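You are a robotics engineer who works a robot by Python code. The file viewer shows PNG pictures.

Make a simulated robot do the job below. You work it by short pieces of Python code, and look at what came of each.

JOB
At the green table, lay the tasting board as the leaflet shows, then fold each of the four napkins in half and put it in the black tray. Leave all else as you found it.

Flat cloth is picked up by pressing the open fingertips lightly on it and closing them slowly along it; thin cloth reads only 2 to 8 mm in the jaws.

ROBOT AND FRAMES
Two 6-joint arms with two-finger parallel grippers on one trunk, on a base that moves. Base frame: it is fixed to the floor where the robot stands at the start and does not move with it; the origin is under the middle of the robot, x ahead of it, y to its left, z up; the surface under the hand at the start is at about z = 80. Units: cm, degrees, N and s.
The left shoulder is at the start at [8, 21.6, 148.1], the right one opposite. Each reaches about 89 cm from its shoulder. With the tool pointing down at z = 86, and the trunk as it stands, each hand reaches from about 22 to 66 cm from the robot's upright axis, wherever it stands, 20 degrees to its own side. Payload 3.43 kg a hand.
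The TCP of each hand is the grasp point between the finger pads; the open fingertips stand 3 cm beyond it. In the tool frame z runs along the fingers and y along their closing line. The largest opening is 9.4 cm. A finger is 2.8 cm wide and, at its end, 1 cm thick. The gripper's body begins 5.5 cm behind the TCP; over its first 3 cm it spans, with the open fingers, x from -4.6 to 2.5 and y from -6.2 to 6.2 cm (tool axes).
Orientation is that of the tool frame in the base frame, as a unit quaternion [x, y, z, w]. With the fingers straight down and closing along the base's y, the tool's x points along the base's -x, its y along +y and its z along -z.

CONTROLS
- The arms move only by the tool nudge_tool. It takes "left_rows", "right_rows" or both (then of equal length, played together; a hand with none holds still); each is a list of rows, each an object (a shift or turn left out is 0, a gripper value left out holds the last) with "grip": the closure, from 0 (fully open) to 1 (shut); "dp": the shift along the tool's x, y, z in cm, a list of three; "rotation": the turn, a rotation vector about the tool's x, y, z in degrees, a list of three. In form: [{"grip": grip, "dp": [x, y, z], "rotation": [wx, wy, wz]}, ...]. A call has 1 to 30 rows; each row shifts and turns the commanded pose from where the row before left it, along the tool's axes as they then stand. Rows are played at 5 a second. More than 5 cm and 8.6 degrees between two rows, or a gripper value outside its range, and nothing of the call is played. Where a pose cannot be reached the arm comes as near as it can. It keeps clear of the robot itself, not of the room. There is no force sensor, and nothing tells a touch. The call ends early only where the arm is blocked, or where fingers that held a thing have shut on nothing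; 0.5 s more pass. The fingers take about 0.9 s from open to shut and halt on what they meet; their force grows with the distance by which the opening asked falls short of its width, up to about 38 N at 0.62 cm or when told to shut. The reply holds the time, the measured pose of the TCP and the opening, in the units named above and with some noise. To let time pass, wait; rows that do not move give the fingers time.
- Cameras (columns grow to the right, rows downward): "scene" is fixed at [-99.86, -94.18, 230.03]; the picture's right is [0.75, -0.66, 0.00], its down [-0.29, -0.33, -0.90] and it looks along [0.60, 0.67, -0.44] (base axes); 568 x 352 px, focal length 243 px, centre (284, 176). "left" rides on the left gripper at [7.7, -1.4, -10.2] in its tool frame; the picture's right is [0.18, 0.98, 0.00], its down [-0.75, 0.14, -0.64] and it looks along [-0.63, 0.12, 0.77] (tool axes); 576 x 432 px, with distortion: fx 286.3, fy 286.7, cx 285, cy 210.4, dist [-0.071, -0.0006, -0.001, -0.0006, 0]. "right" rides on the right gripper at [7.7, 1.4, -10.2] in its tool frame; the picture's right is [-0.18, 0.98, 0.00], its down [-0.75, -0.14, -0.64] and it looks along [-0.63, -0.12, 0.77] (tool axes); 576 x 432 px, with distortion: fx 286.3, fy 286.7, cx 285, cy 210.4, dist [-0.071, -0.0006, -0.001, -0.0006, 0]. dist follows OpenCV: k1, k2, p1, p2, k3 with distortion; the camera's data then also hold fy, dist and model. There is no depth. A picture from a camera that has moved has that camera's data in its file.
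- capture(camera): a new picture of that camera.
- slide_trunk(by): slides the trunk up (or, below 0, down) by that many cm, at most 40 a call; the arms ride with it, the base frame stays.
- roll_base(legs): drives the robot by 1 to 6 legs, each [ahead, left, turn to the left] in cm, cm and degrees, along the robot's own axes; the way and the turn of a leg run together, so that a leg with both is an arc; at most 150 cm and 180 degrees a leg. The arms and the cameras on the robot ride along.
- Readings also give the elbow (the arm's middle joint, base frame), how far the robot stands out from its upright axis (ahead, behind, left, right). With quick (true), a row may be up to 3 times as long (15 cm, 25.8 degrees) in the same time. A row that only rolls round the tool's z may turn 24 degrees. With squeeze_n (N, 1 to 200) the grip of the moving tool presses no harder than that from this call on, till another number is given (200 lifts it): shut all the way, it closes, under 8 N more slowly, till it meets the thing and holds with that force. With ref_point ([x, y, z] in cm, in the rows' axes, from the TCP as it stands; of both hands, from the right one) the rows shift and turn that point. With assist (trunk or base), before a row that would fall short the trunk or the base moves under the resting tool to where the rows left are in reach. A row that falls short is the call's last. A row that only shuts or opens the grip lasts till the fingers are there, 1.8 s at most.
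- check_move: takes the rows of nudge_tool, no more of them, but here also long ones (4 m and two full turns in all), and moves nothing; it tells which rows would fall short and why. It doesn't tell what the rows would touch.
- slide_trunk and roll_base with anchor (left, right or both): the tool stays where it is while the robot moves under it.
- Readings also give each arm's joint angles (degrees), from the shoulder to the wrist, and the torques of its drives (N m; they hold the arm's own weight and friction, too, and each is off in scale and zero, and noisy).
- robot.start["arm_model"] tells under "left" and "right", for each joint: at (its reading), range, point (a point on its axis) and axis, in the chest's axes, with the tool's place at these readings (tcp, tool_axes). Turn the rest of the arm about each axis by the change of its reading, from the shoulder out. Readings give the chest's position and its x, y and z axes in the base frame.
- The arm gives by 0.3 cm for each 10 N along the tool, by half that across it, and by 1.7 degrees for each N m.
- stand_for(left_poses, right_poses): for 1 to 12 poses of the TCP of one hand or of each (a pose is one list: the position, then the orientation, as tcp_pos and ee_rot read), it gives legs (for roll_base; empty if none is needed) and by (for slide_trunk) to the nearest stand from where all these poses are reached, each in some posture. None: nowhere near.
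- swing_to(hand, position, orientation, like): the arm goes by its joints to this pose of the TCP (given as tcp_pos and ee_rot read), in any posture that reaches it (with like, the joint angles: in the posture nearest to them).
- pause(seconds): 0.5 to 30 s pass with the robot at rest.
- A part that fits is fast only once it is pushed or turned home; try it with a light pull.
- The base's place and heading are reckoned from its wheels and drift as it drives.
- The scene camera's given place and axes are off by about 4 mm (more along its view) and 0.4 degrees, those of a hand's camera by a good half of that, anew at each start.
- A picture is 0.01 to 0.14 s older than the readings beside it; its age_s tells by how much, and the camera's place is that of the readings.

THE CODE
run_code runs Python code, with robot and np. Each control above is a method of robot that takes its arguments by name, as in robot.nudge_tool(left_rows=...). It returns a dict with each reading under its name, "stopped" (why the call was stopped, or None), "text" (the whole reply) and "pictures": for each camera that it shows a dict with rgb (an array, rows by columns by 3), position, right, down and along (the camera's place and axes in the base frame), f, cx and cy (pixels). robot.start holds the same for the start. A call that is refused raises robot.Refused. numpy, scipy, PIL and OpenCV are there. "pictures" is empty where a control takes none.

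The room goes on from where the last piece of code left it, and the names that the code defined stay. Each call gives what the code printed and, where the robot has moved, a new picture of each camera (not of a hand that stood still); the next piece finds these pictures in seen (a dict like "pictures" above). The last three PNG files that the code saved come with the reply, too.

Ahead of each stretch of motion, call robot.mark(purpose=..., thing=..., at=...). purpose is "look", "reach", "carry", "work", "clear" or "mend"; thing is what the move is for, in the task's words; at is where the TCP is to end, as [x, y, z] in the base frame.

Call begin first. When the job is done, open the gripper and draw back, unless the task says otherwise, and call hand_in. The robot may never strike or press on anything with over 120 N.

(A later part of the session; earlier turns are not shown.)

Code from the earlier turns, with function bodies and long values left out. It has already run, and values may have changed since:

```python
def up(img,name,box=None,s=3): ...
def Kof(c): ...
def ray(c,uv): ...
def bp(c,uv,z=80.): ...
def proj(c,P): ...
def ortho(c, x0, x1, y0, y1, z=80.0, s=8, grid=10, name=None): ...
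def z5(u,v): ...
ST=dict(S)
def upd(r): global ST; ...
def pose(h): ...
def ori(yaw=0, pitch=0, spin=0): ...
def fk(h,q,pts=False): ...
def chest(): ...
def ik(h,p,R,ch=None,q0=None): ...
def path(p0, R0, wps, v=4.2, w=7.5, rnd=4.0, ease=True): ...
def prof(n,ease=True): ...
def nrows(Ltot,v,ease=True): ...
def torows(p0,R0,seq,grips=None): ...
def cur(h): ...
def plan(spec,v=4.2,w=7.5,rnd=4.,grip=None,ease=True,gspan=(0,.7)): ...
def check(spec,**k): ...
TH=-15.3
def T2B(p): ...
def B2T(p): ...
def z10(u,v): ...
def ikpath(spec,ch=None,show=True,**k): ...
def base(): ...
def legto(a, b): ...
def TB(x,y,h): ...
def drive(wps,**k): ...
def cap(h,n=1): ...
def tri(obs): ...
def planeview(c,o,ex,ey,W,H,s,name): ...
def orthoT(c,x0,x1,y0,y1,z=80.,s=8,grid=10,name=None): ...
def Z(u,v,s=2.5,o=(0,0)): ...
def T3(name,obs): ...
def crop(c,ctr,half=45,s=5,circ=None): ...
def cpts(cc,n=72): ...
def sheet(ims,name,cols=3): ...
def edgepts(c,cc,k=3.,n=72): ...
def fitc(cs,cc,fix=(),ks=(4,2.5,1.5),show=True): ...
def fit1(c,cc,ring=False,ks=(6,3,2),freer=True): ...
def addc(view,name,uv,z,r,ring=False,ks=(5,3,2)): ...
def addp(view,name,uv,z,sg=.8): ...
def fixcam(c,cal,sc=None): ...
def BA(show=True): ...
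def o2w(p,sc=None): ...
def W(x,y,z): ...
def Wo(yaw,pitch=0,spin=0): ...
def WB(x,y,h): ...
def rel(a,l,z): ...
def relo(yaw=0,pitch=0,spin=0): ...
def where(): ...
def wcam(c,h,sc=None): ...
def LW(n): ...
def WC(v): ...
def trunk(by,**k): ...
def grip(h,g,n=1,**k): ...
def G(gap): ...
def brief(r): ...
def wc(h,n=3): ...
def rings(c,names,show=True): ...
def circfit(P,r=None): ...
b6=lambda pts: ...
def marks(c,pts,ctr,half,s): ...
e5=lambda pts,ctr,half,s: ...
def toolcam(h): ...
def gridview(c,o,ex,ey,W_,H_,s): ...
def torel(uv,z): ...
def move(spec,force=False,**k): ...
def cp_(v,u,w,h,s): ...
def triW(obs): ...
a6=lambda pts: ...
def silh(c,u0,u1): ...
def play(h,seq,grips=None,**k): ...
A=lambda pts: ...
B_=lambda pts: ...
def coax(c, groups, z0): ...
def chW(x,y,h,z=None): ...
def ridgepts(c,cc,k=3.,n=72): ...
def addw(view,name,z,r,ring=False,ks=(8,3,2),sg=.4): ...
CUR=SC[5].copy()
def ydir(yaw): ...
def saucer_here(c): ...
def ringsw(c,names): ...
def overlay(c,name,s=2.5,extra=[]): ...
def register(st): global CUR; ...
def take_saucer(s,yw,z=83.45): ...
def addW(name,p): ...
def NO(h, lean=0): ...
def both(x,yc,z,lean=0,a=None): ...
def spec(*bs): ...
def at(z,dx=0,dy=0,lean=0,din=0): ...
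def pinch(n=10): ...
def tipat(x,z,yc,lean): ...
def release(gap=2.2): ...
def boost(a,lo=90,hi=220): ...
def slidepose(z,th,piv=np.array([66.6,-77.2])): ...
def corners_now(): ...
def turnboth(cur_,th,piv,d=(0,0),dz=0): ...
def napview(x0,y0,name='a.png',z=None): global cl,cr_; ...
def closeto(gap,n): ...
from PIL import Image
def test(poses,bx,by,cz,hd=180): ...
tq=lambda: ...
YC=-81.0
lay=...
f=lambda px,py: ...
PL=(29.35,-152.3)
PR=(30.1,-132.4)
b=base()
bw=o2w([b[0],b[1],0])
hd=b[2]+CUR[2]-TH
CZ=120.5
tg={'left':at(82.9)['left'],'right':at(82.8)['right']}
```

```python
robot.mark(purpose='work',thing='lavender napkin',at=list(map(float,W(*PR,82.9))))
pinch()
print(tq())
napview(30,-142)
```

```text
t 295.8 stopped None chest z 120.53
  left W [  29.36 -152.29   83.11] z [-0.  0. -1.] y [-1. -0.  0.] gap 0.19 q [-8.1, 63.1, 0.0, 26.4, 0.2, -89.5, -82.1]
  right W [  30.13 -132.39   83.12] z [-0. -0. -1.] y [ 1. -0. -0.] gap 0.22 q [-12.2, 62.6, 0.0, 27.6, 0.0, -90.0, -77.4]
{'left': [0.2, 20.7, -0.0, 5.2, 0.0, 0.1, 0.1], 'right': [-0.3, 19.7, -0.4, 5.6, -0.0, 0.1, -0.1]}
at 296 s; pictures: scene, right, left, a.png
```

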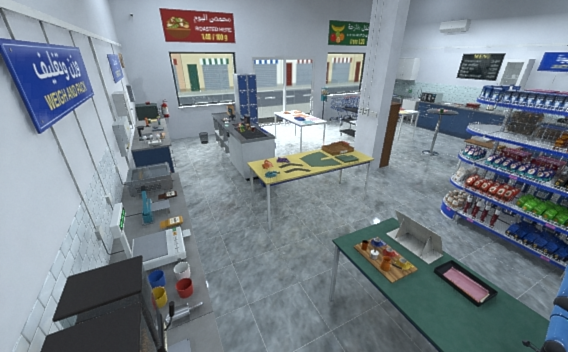

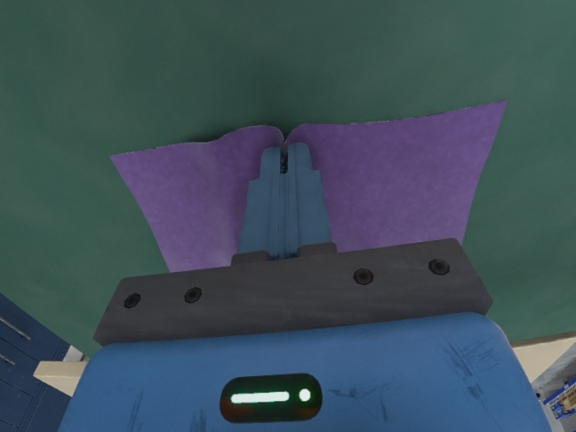

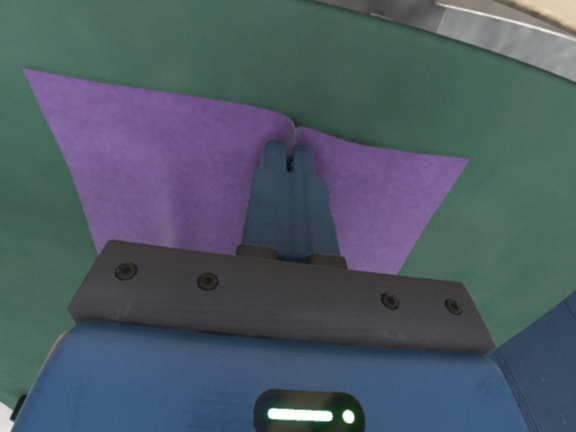

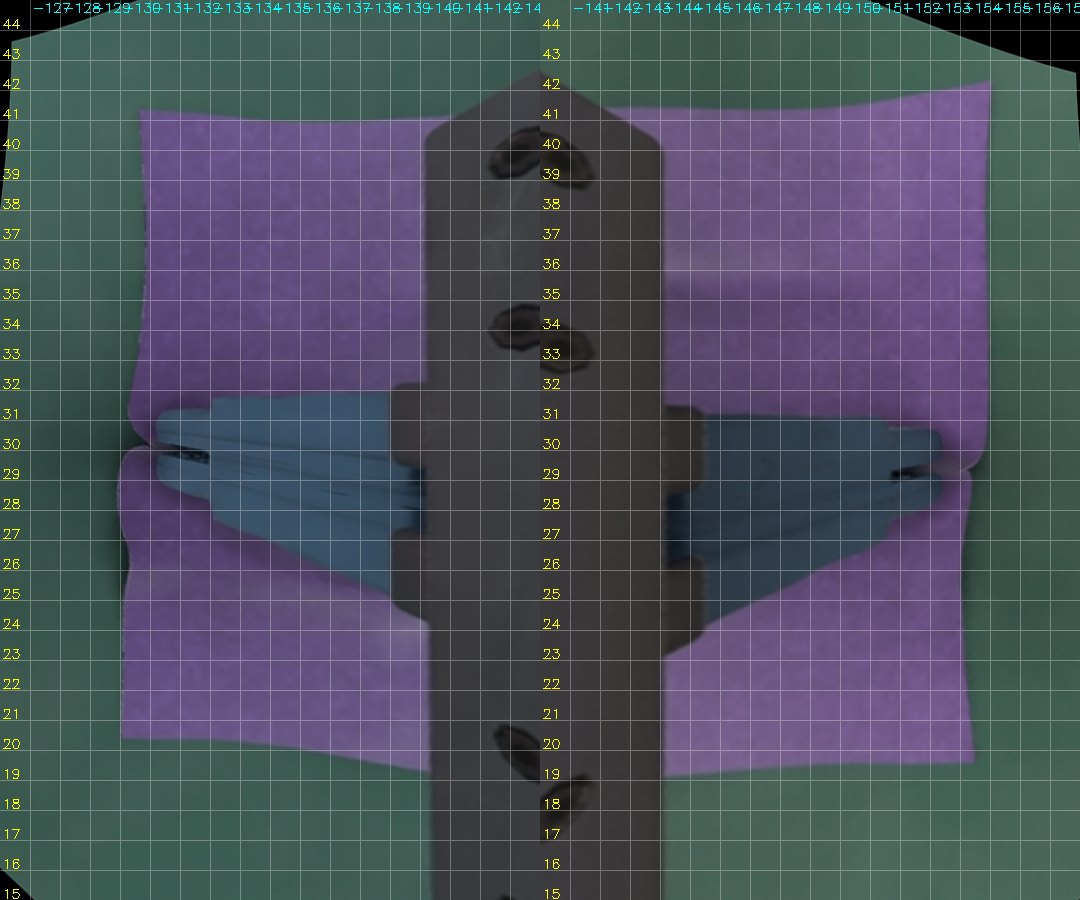

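```python
yc=(PL[1]+PR[1])/2
robot.mark(purpose='work',thing='lavender napkin',at=list(map(float,tipat(28.7,98.5,yc,24)['right'][0])))
move(spec(at(90,lean=5),at(98,lean=19),tipat(28.7,98.5,yc,24)),v=2.5,keep=True)
cl=wc('left',4); cr_=wc('right',4)
a=Image.fromarray(cr_['rgb']).crop((220,40,400,220)).resize((720,720),Image.BICUBIC); b=Image.fromarray(cl['rgb']).crop((190,30,370,210)).resize((720,720),Image.BICUBIC)
sheet([np.array(a),np.array(b)],'a.png',2)
```

```text
left 10 rows maxerr 0.0 margin [ 98.  62.  28. 160.   7.  89.] end [  -9.   52.    0.   80.   -4. -108.  -83.]
right 10 rows maxerr 0.0 margin [ 93.  62.  27. 158.   8.  93.] end [ -14.   54.    0.   77.   -6. -107.  -79.]
t 299.0 stopped None chest z 120.53
  left W [  29.99 -152.22  101.17] z [-0.41  0.   -0.91] y [-0.91 -0.    0.41] gap 0.19 q [-9.4, 52.2, 0.0, 80.3, -3.8, -108.8, -82.8]
  right W [  30.01 -132.31  101.15] z [-0.41  0.   -0.91] y [ 0.91 -0.   -0.41] gap 0.22 q [-14.0, 53.3, 0.0, 77.8, -6.2, -107.7, -78.7]
at 299 s; pictures: scene, right, left, a.png
```

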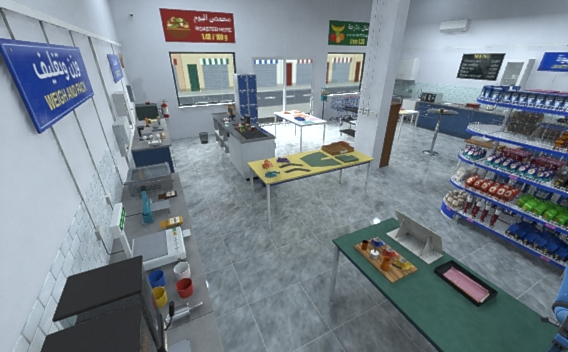

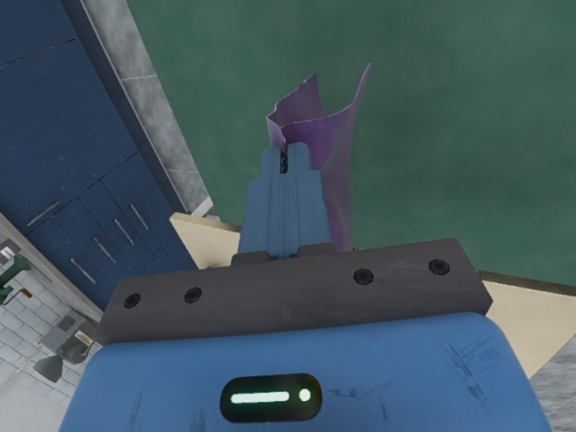

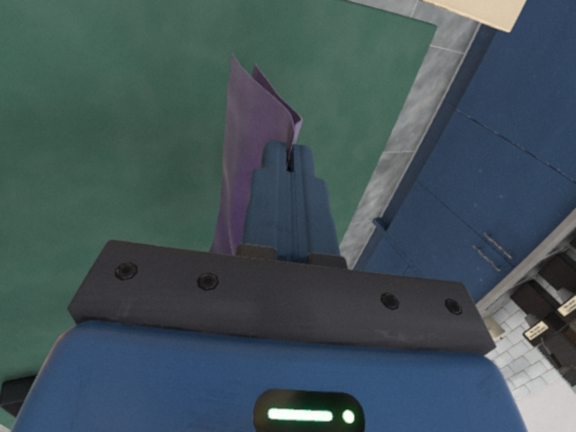

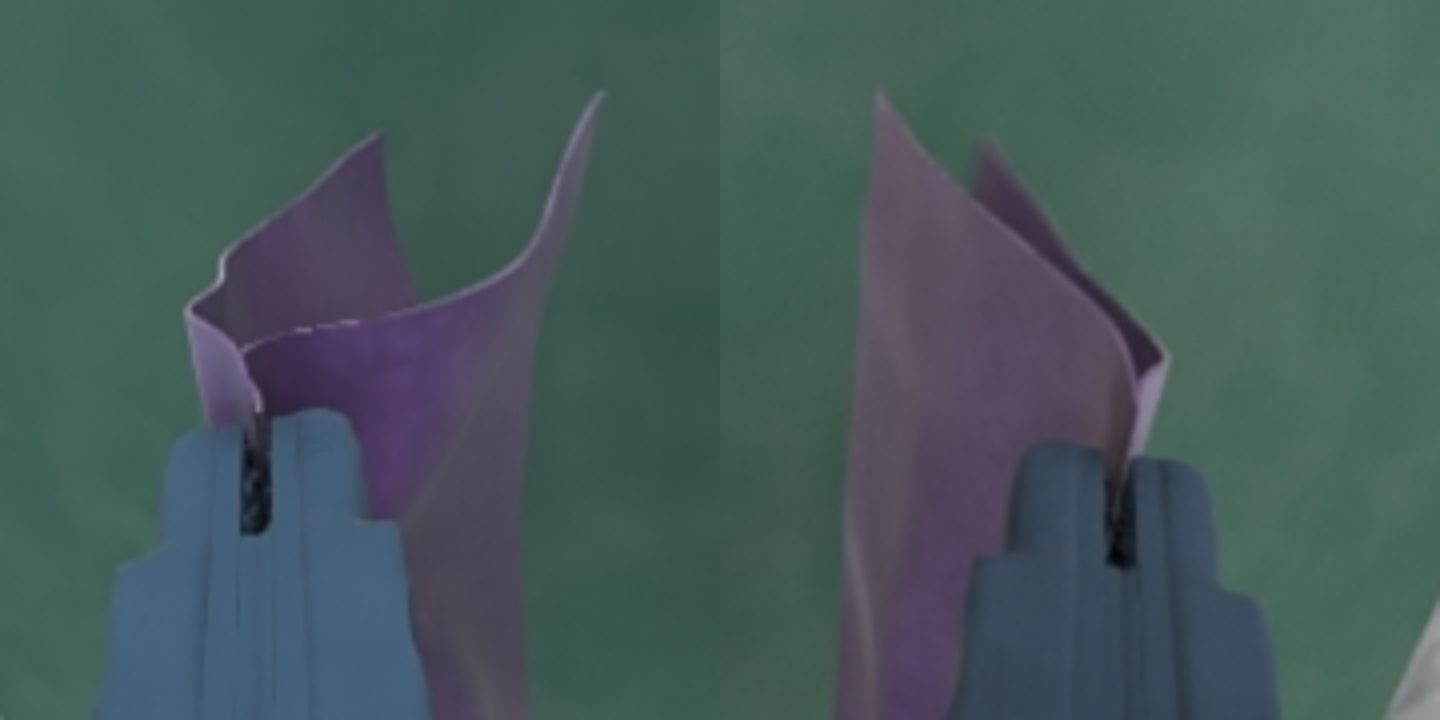

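```python
YC=-81.7
robot.mark(purpose='carry',thing='lavender napkin',at=list(map(float,tipat(61.2,83.4,YC,32)['right'][0])))
drive([WB(126,-79.6,180)])
print(where())
cl=wc('left',3); cr_=wc('right',3)
sheet([ortho(cr_,42,72,-80,-60,z=84.2,s=25,grid=1),ortho(cl,42,72,-103,-83,z=84.2,s=25,grid=1)],'a.png',2)
c=cap('scene',6)
Image.fromarray(c['rgb']).crop((425,225,525,320)).resize((1000,950),Image.BICUBIC).save('b.png')
```

```text
legs [[-23.9 -59.9  -0.3]]
t 303.6 stopped None chest z 120.53
  left W [ 54.64 -89.17 101.09] z [-0.4   0.02 -0.91] y [-0.91  0.03  0.4 ] gap 0.19 q [-9.3, 52.2, 0.0, 80.1, -3.7, -108.7, -82.8]
  right W [ 55.35 -69.28 101.17] z [-0.4   0.02 -0.91] y [ 0.91 -0.03 -0.41] gap 0.22 q [-14.1, 53.4, 0.0, 77.7, -6.2, -107.7, -78.7]
aim [ 155.7 -103.6  170.4] got [ 157.14 -103.24  168.79] T [134.3  -75.79] 184.0900757473217
base W [127.36 -78.99] 178.4 L [ 54.64 -89.17 101.09] R [ 55.35 -69.28 101.17]
None
at 304 s; pictures: scene, right, left, a.png, b.png
```

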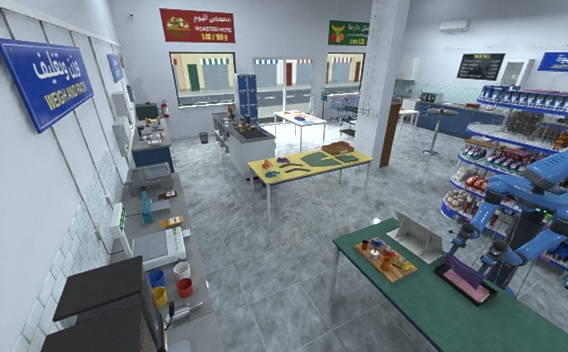

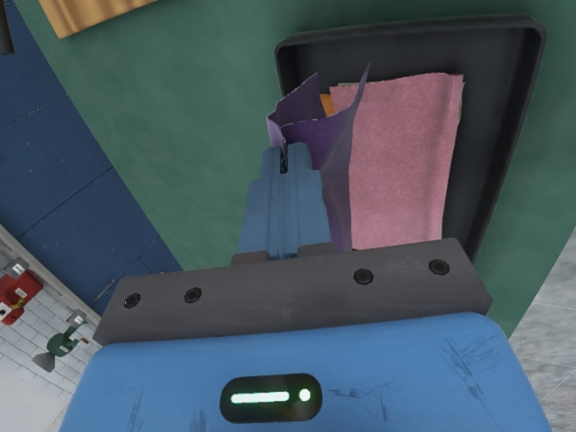

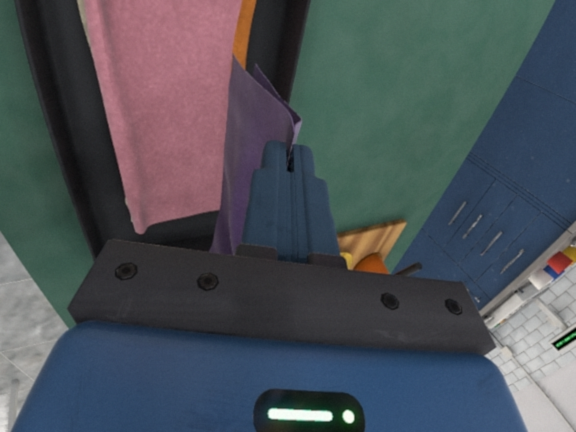

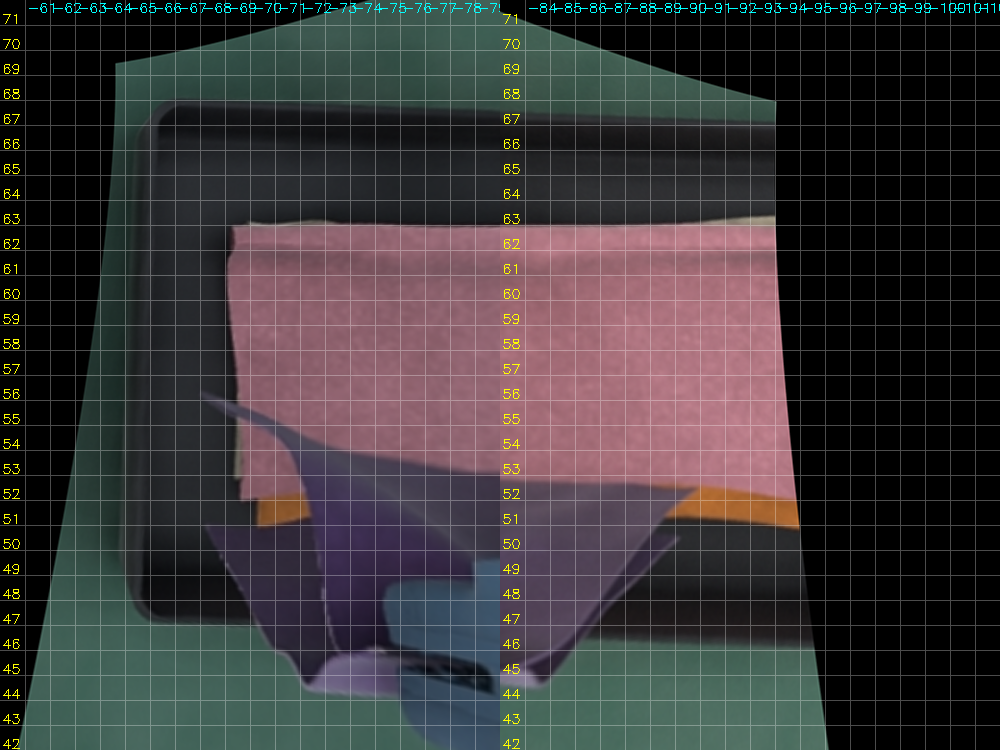

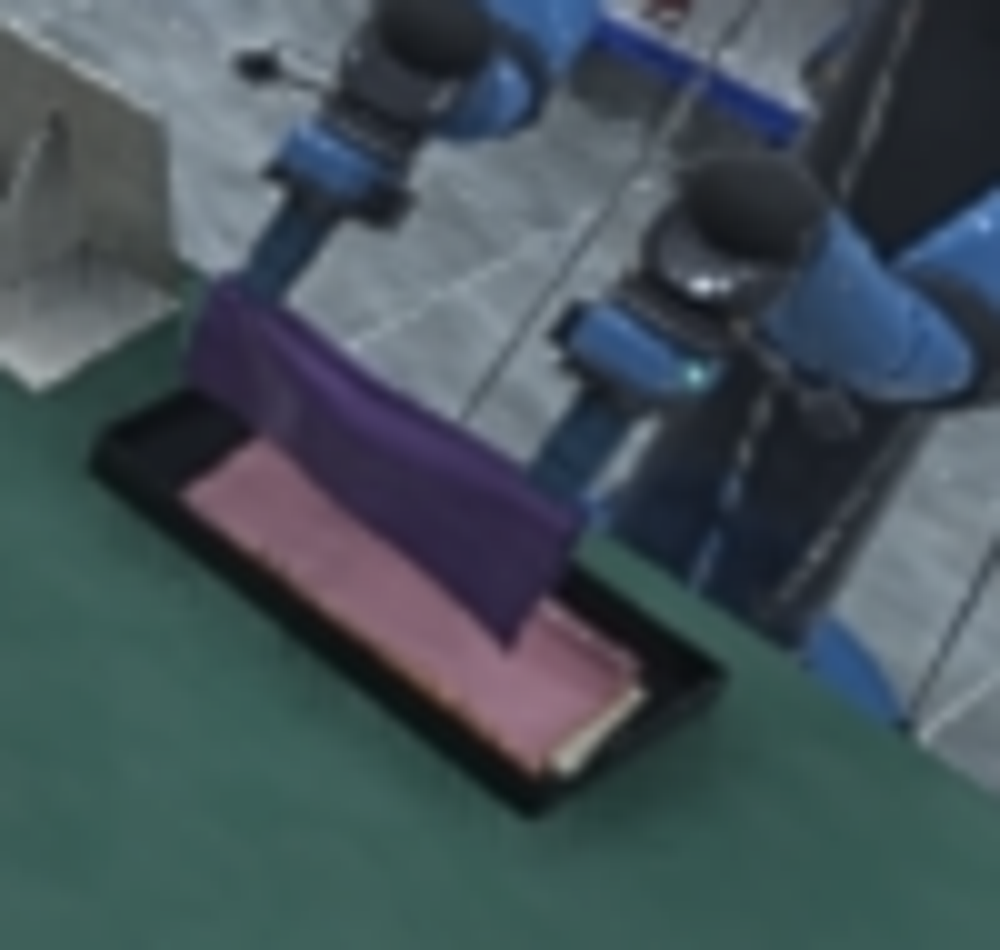

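```python
def tip2(xl,xr,z,lean): return {'left':tipat(xl,z,YC,lean)['left'],'right':tipat(xr,z,YC,lean)['right']}
move(spec(tip2(51.3,51.0,96.5,24),tip2(50.6,50.0,93.8,23)),keep=True)
move(spec(tip2(52,51.6,92.2,24),tip2(55,55,91.2,26)),v=1.5,rnd=1.5,keep=True)
cl,cr_=corners_now()
```

```text
left 2 rows maxerr 0.0 margin [100.  71.  69. 160.  11.  89.] end [  -7.   52.    0.   71.   -3. -100.  -83.]
right 2 rows maxerr 0.0 margin [ 92.  66.  58. 158.  14.  94.] end [-15.  58.   0.  60.  -5. -95. -78.]
t 305.9 stopped None chest z 120.53
  left W [ 51.74 -91.61  96.59] z [-0.39 -0.   -0.92] y [-0.92  0.    0.39] gap 0.19 q [-6.7, 52.3, 0.0, 70.5, -3.4, -99.9, -83.0]
  right W [ 51.13 -71.7   96.55] z [-0.39 -0.   -0.92] y [ 0.92 -0.   -0.39] gap 0.22 q [-15.1, 57.7, 0.0, 59.2, -5.2, -94.4, -77.7]
left 5 rows maxerr 0.0 margin [100.  73.  61. 160.  13.  89.] end [  -7.   42.    0.   86.   -4. -102.  -83.]
right 5 rows maxerr 0.0 margin [ 90.  68.  60. 157.  16.  94.] end [-17.  45.   0.  79.  -7. -99. -77.]
t 308.1 stopped None chest z 120.53
  left W [ 56.36 -91.57  93.94] z [-0.44  0.   -0.9 ] y [-0.9   0.    0.44] gap 0.19 q [-7.5, 41.6, 0.0, 86.2, -4.1, -102.2, -82.7]
  right W [ 56.37 -71.71  93.97] z [-0.44 -0.   -0.9 ] y [ 0.9  -0.   -0.44] gap 0.22 q [-16.6, 45.1, 0.0, 79.3, -6.4, -99.0, -77.4]
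at 308 s; pictures: scene, right, left, b.png
```

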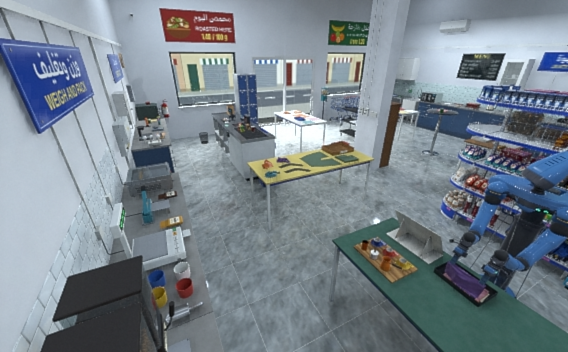

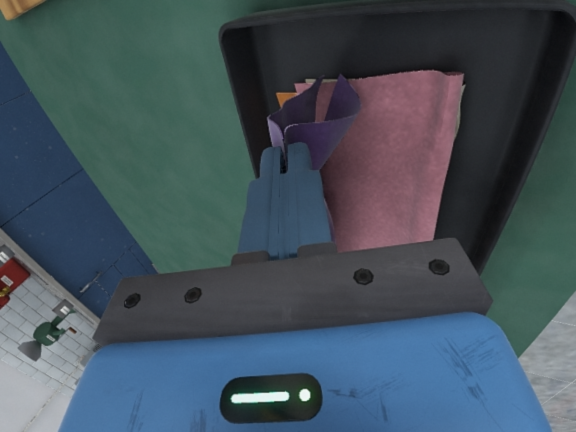

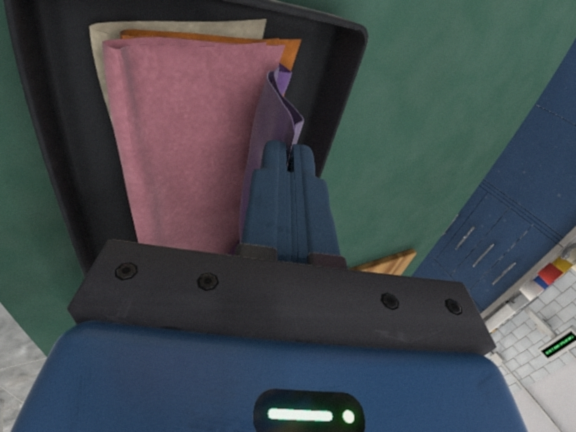

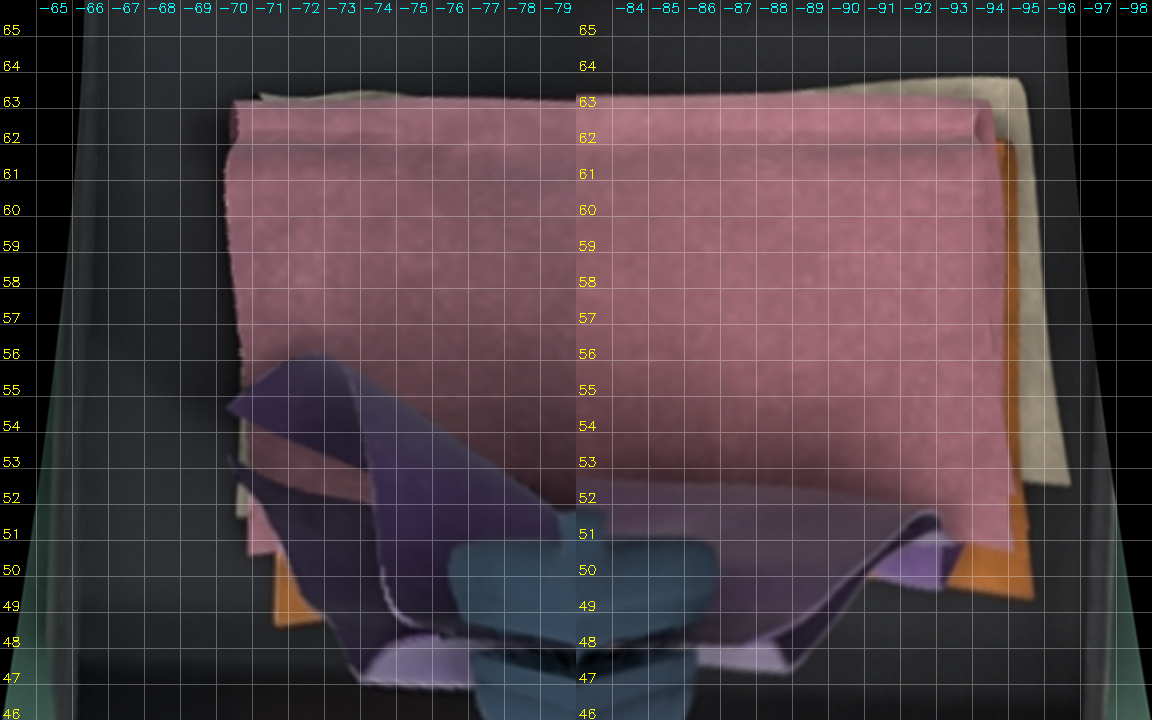

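```python
def tipLR(xl,zl,xr,zr,lean):
    a=np.sqrt(19.9**2-(xl-xr)**2-(zl-zr)**2)/2
    s_,c_=np.sin(np.radians(lean)),np.cos(np.radians(lean))
    return {'left':(W(xl+3*s_,YC-a,zl+3*c_),NO('left',lean)),'right':(W(xr+3*s_,YC+a,zr+3*c_),NO('right',lean))}
YC=-82.2
robot.mark(purpose='mend',thing='lavender napkin',at=list(map(float,tipLR(51.0,94.4,48.4,93.3,22)['right'][0])))
move(spec(tipLR(53.5,94.4,53.3,93.4,24),tipLR(51.0,94.4,48.4,93.3,22)),v=1.6,rnd=1.0,keep=True)
cl,cr_=corners_now()
```

```text
left 7 rows maxerr 0.0 margin [100.  71.  61. 160.  11.  89.] end [  -6.   53.    0.   71.   -3. -102.  -83.]
right 7 rows maxerr 0.0 margin [ 90.  62.  47. 158.  16.  95.] end [-15.  62.   0.  49.  -5. -90. -77.]
t 310.1 stopped None chest z 120.53
  left W [ 52.17 -91.92  97.26] z [-0.38 -0.   -0.92] y [-0.92  0.    0.38] gap 0.19 q [-6.4, 52.7, 0.0, 71.5, -3.2, -102.0, -83.4]
  right W [ 49.55 -72.31  96.19] z [-0.38 -0.01 -0.93] y [ 0.93  0.   -0.38] gap 0.22 q [-15.2, 61.8, 0.0, 50.3, -4.9, -90.3, -77.4]
at 310 s; pictures: scene, right, left, b.png
```

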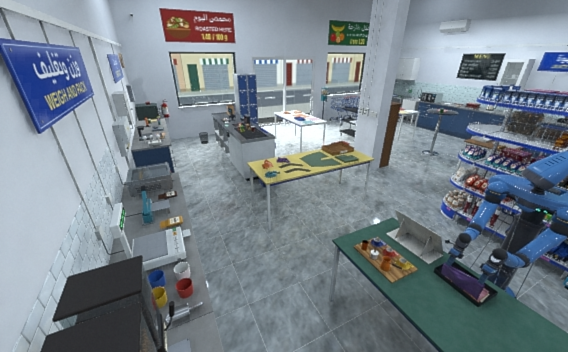

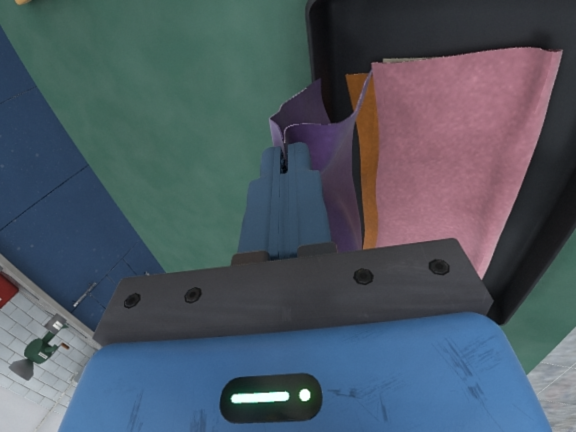

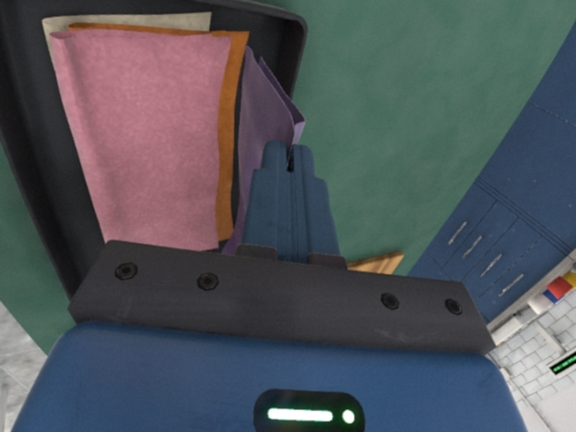

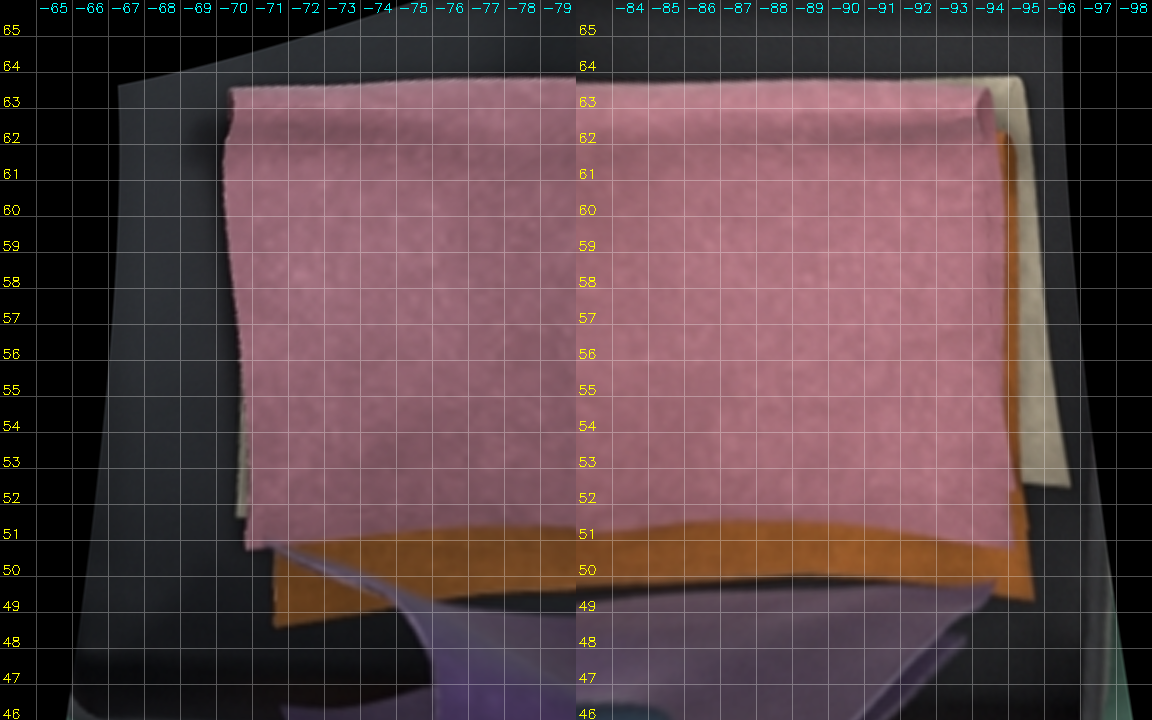

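```python
robot.mark(purpose='carry',thing='lavender napkin',at=list(map(float,tipLR(61.8,83.5,61.8,83.5,32)['right'][0])))
move(spec(tipLR(51.8,92.4,49.1,91.4,23),tipLR(53.2,90.5,51.3,89.8,25),tipLR(57,87.0,56.3,86.9,29)),v=1.5,rnd=1.5,keep=True)
cl,cr_=corners_now()
```

```text
left 10 rows maxerr 0.0 margin [100.  72.  55. 160.  13.  89.] end [ -7.  33.   0.  92.  -4. -96. -83.]
right 10 rows maxerr 0.0 margin [ 89.  63.  48. 156.  22.  95.] end [-18.  38.   0.  83.  -8. -93. -76.]
t 312.9 stopped None chest z 120.53
  left W [ 58.49 -92.04  89.69] z [-0.48  0.   -0.88] y [-0.88  0.    0.48] gap 0.19 q [-7.5, 33.5, 0.0, 91.9, -4.2, -96.9, -82.7]
  right W [ 57.76 -72.22  89.6 ] z [-0.49 -0.   -0.87] y [ 0.87 -0.   -0.49] gap 0.22 q [-17.7, 38.1, 0.0, 82.9, -7.6, -92.7, -76.1]
at 313 s; pictures: scene, right, left, b.png
```

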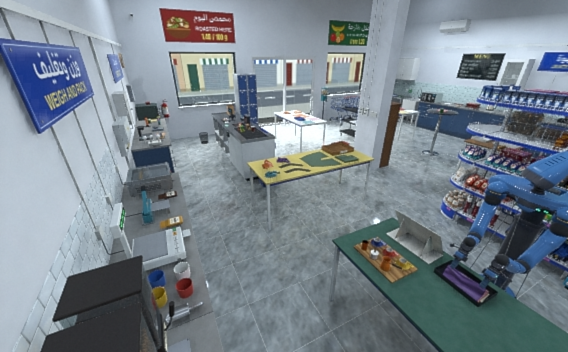

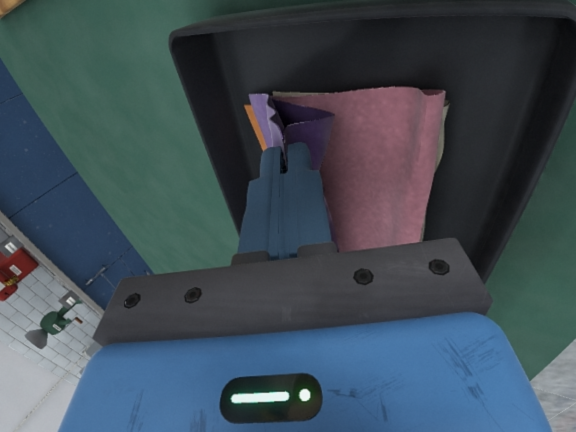

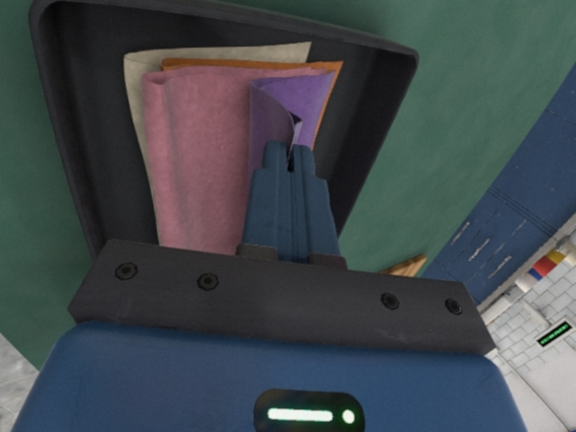

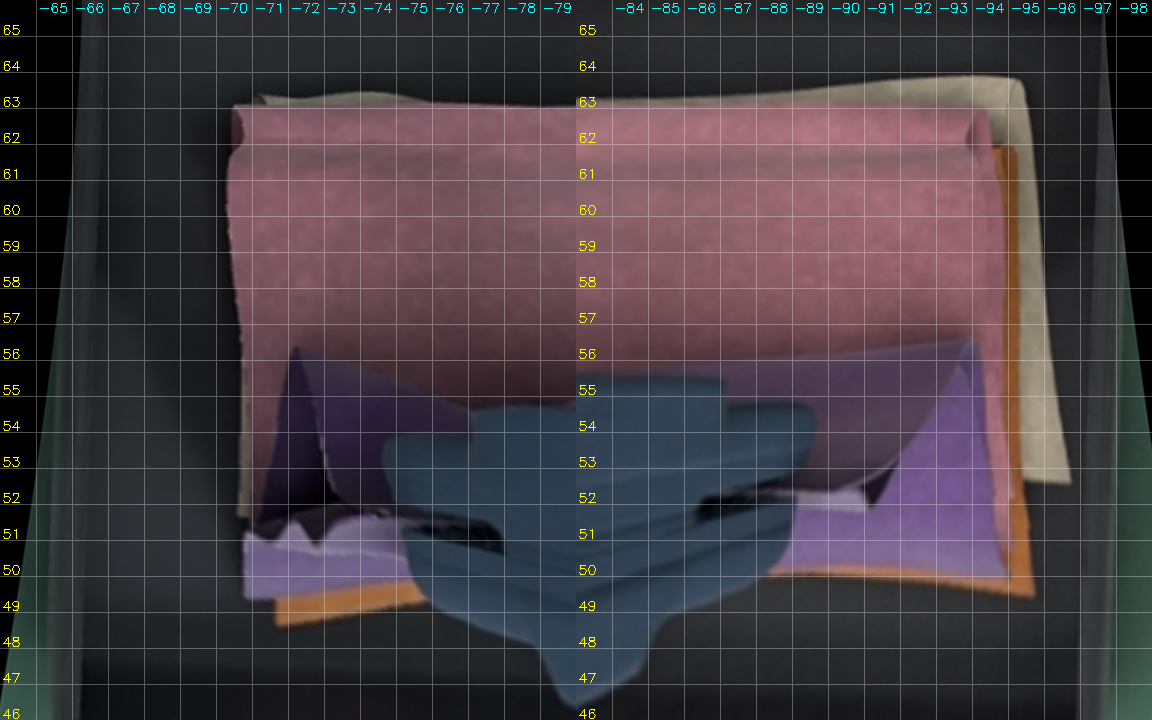

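```python
move(spec(tipLR(61.5,83.5,61.5,83.5,32)),v=1.5,keep=True)
cl,cr_=corners_now()
a=Image.fromarray(cr_['rgb']).crop((165,85,345,205)).resize((720,480),Image.BICUBIC); b=Image.fromarray(cl['rgb']).crop((240,50,420,170)).resize((720,480),Image.BICUBIC)
sheet([np.array(a),np.array(b)],'a.png',2)
```

```text
left 7 rows maxerr 0.0 margin [ 98.  89.  45. 159.  19.  90.] end [ -9.  23.   0. 102.  -5. -93. -82.]
right 7 rows maxerr 0.0 margin [ 87.  87.  52. 154.  22.  96.] end [-20.  27.   0.  95. -10. -91. -75.]
t 314.8 stopped None chest z 120.53
  left W [ 63.11 -92.07  86.11] z [-0.53 -0.   -0.85] y [-0.85  0.    0.53] gap 0.19 q [-8.7, 22.6, 0.0, 102.1, -5.7, -92.9, -81.5]
  right W [ 63.09 -72.26  86.1 ] z [-0.53 -0.   -0.85] y [ 0.85 -0.   -0.53] gap 0.22 q [-19.8, 26.6, 0.0, 95.3, -9.3, -90.9, -74.6]
at 315 s; pictures: scene, right, left, b.png, a.png
```

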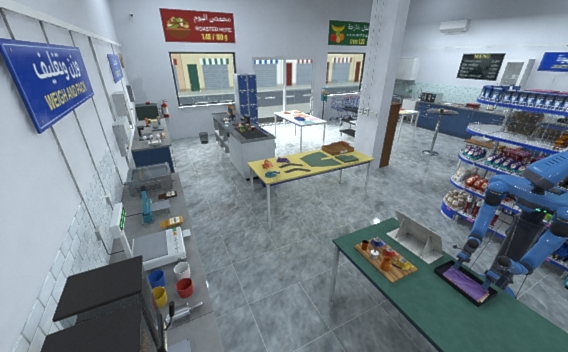

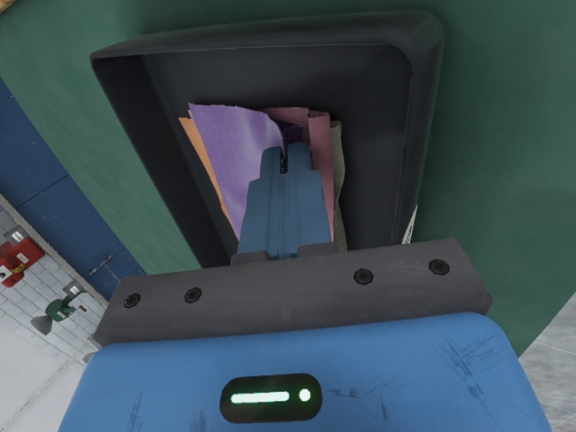

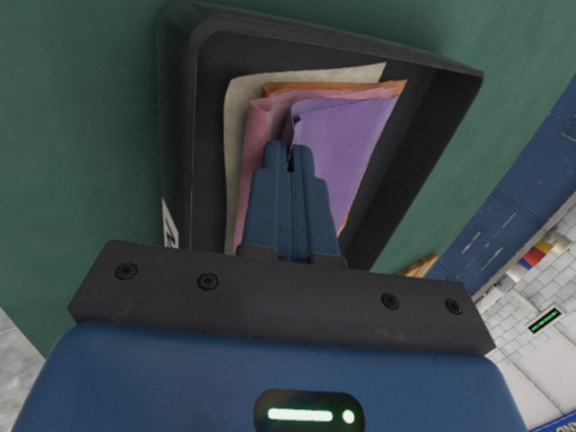

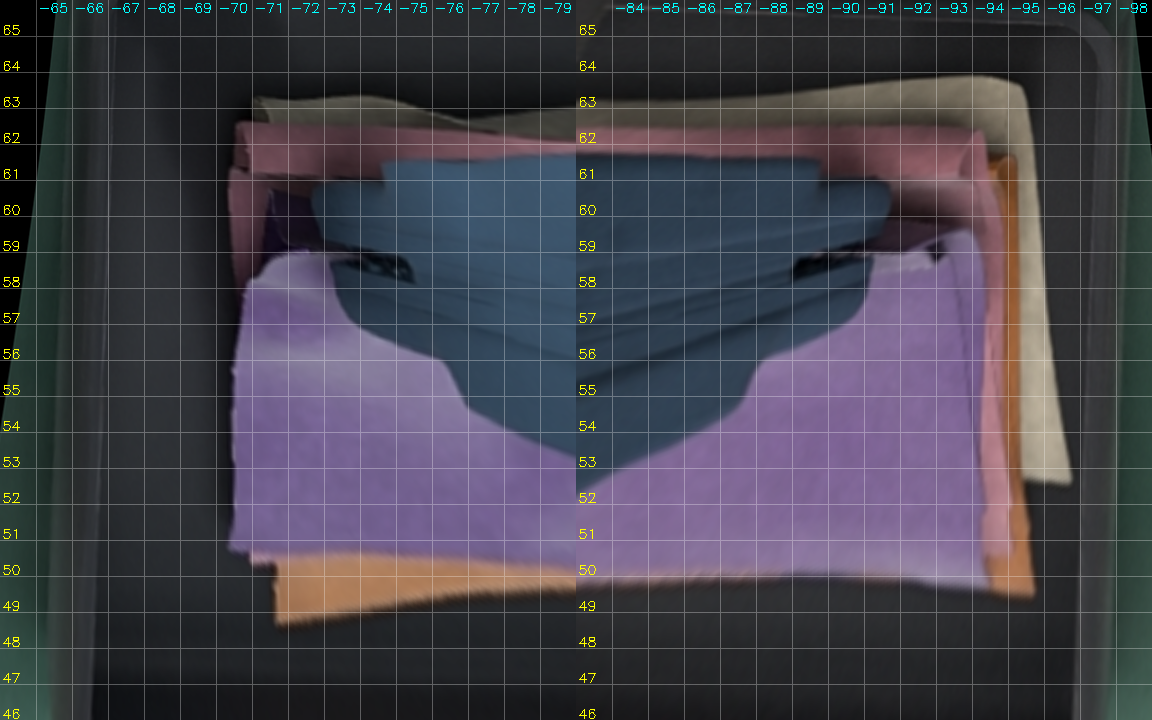

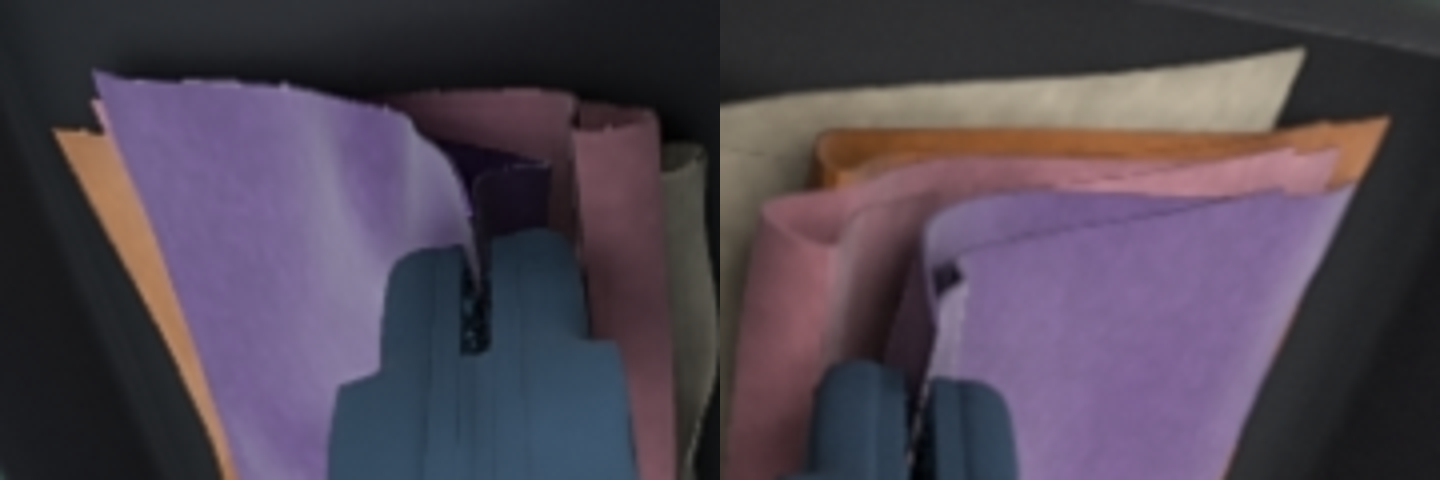

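```python
wd=[tipat(62.4,83.9,YC,31),tipat(63.4,86.4,YC,30),tipat(62,91,YC,28)]
robot.mark(purpose='clear',thing='lavender napkin',at=list(map(float,wd[-1]['right'][0])))
release()
move(spec(*wd),v=2.5,rnd=1.0,grip={'left':0,'right':0},gspan=(0.75,1.0),keep=True)
cl,cr_=corners_now()
```

```text
left 5 rows maxerr 0.0 margin [ 98.  88.  40. 159.   7.  89.] end [  -8.   31.    0.  105.   -5. -108.  -83.]
right 5 rows maxerr 0.0 margin [ 87.  89.  47. 155.   9.  96.] end [ -19.   35.    0.   98.   -9. -106.  -76.]
t 317.7 stopped None chest z 120.53
  left W [ 63.48 -92.07  93.69] z [-0.47 -0.   -0.88] y [-0.88 -0.    0.47] gap 9.38 q [-8.5, 30.9, 0.0, 105.5, -5.1, -108.5, -82.5]
  right W [ 63.46 -72.18  93.68] z [-0.47 -0.   -0.88] y [ 0.88  0.   -0.47] gap 9.41 q [-19.4, 34.5, 0.0, 98.6, -8.5, -106.0, -76.7]
at 318 s; pictures: scene, right, left, b.png
```

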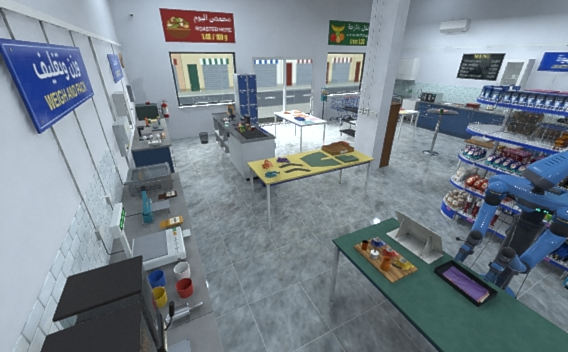

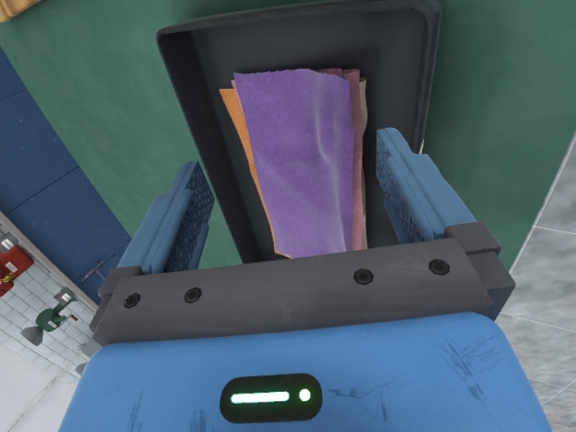

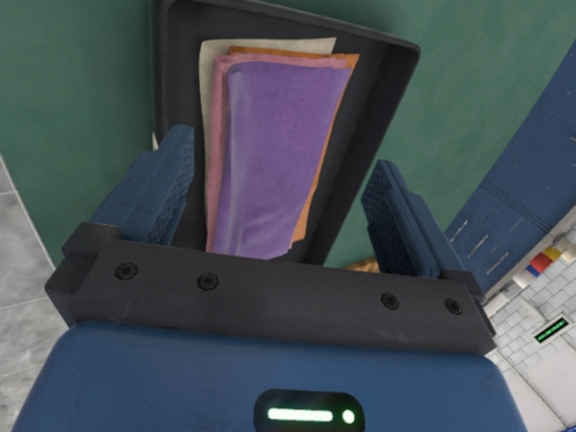

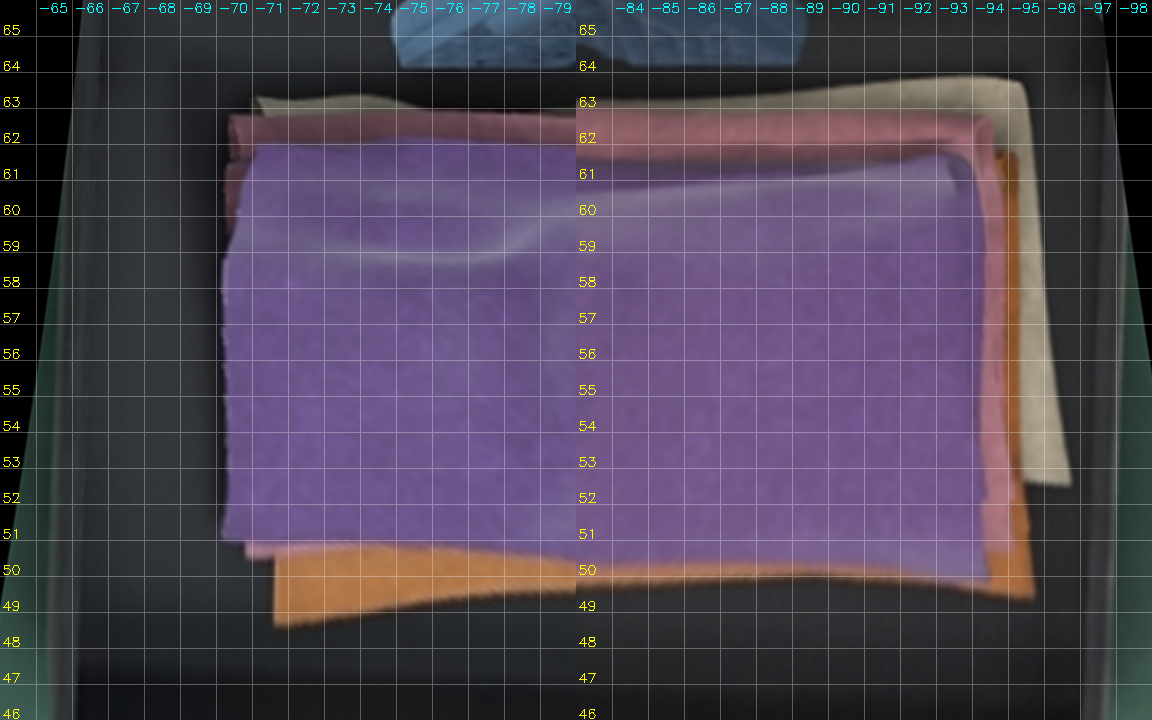

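```python
cl=wc('left',8); cr_=wc('right',8)
Image.fromarray(cr_['rgb']).crop((200,50,390,270)).resize((950,1100),Image.BICUBIC).save('a.png')
Image.fromarray(cl['rgb']).crop((185,25,375,270)).resize((950,1225),Image.BICUBIC).save('b.png')
ims=[]
for z in (81.3,82.3,83.3):
    a=ortho(cr_,47,66,-98,-67,z=z,s=18,grid=0).astype(float); b=ortho(cl,47,66,-98,-67,z=z,s=18,grid=0).astype(float)
    ims.append(np.clip((a+b)/2*1.3,0,255).astype('u1'))
sheet(ims,'c.png',3)
```

```text
at 318 s; pictures: a.png, b.png, c.png
```

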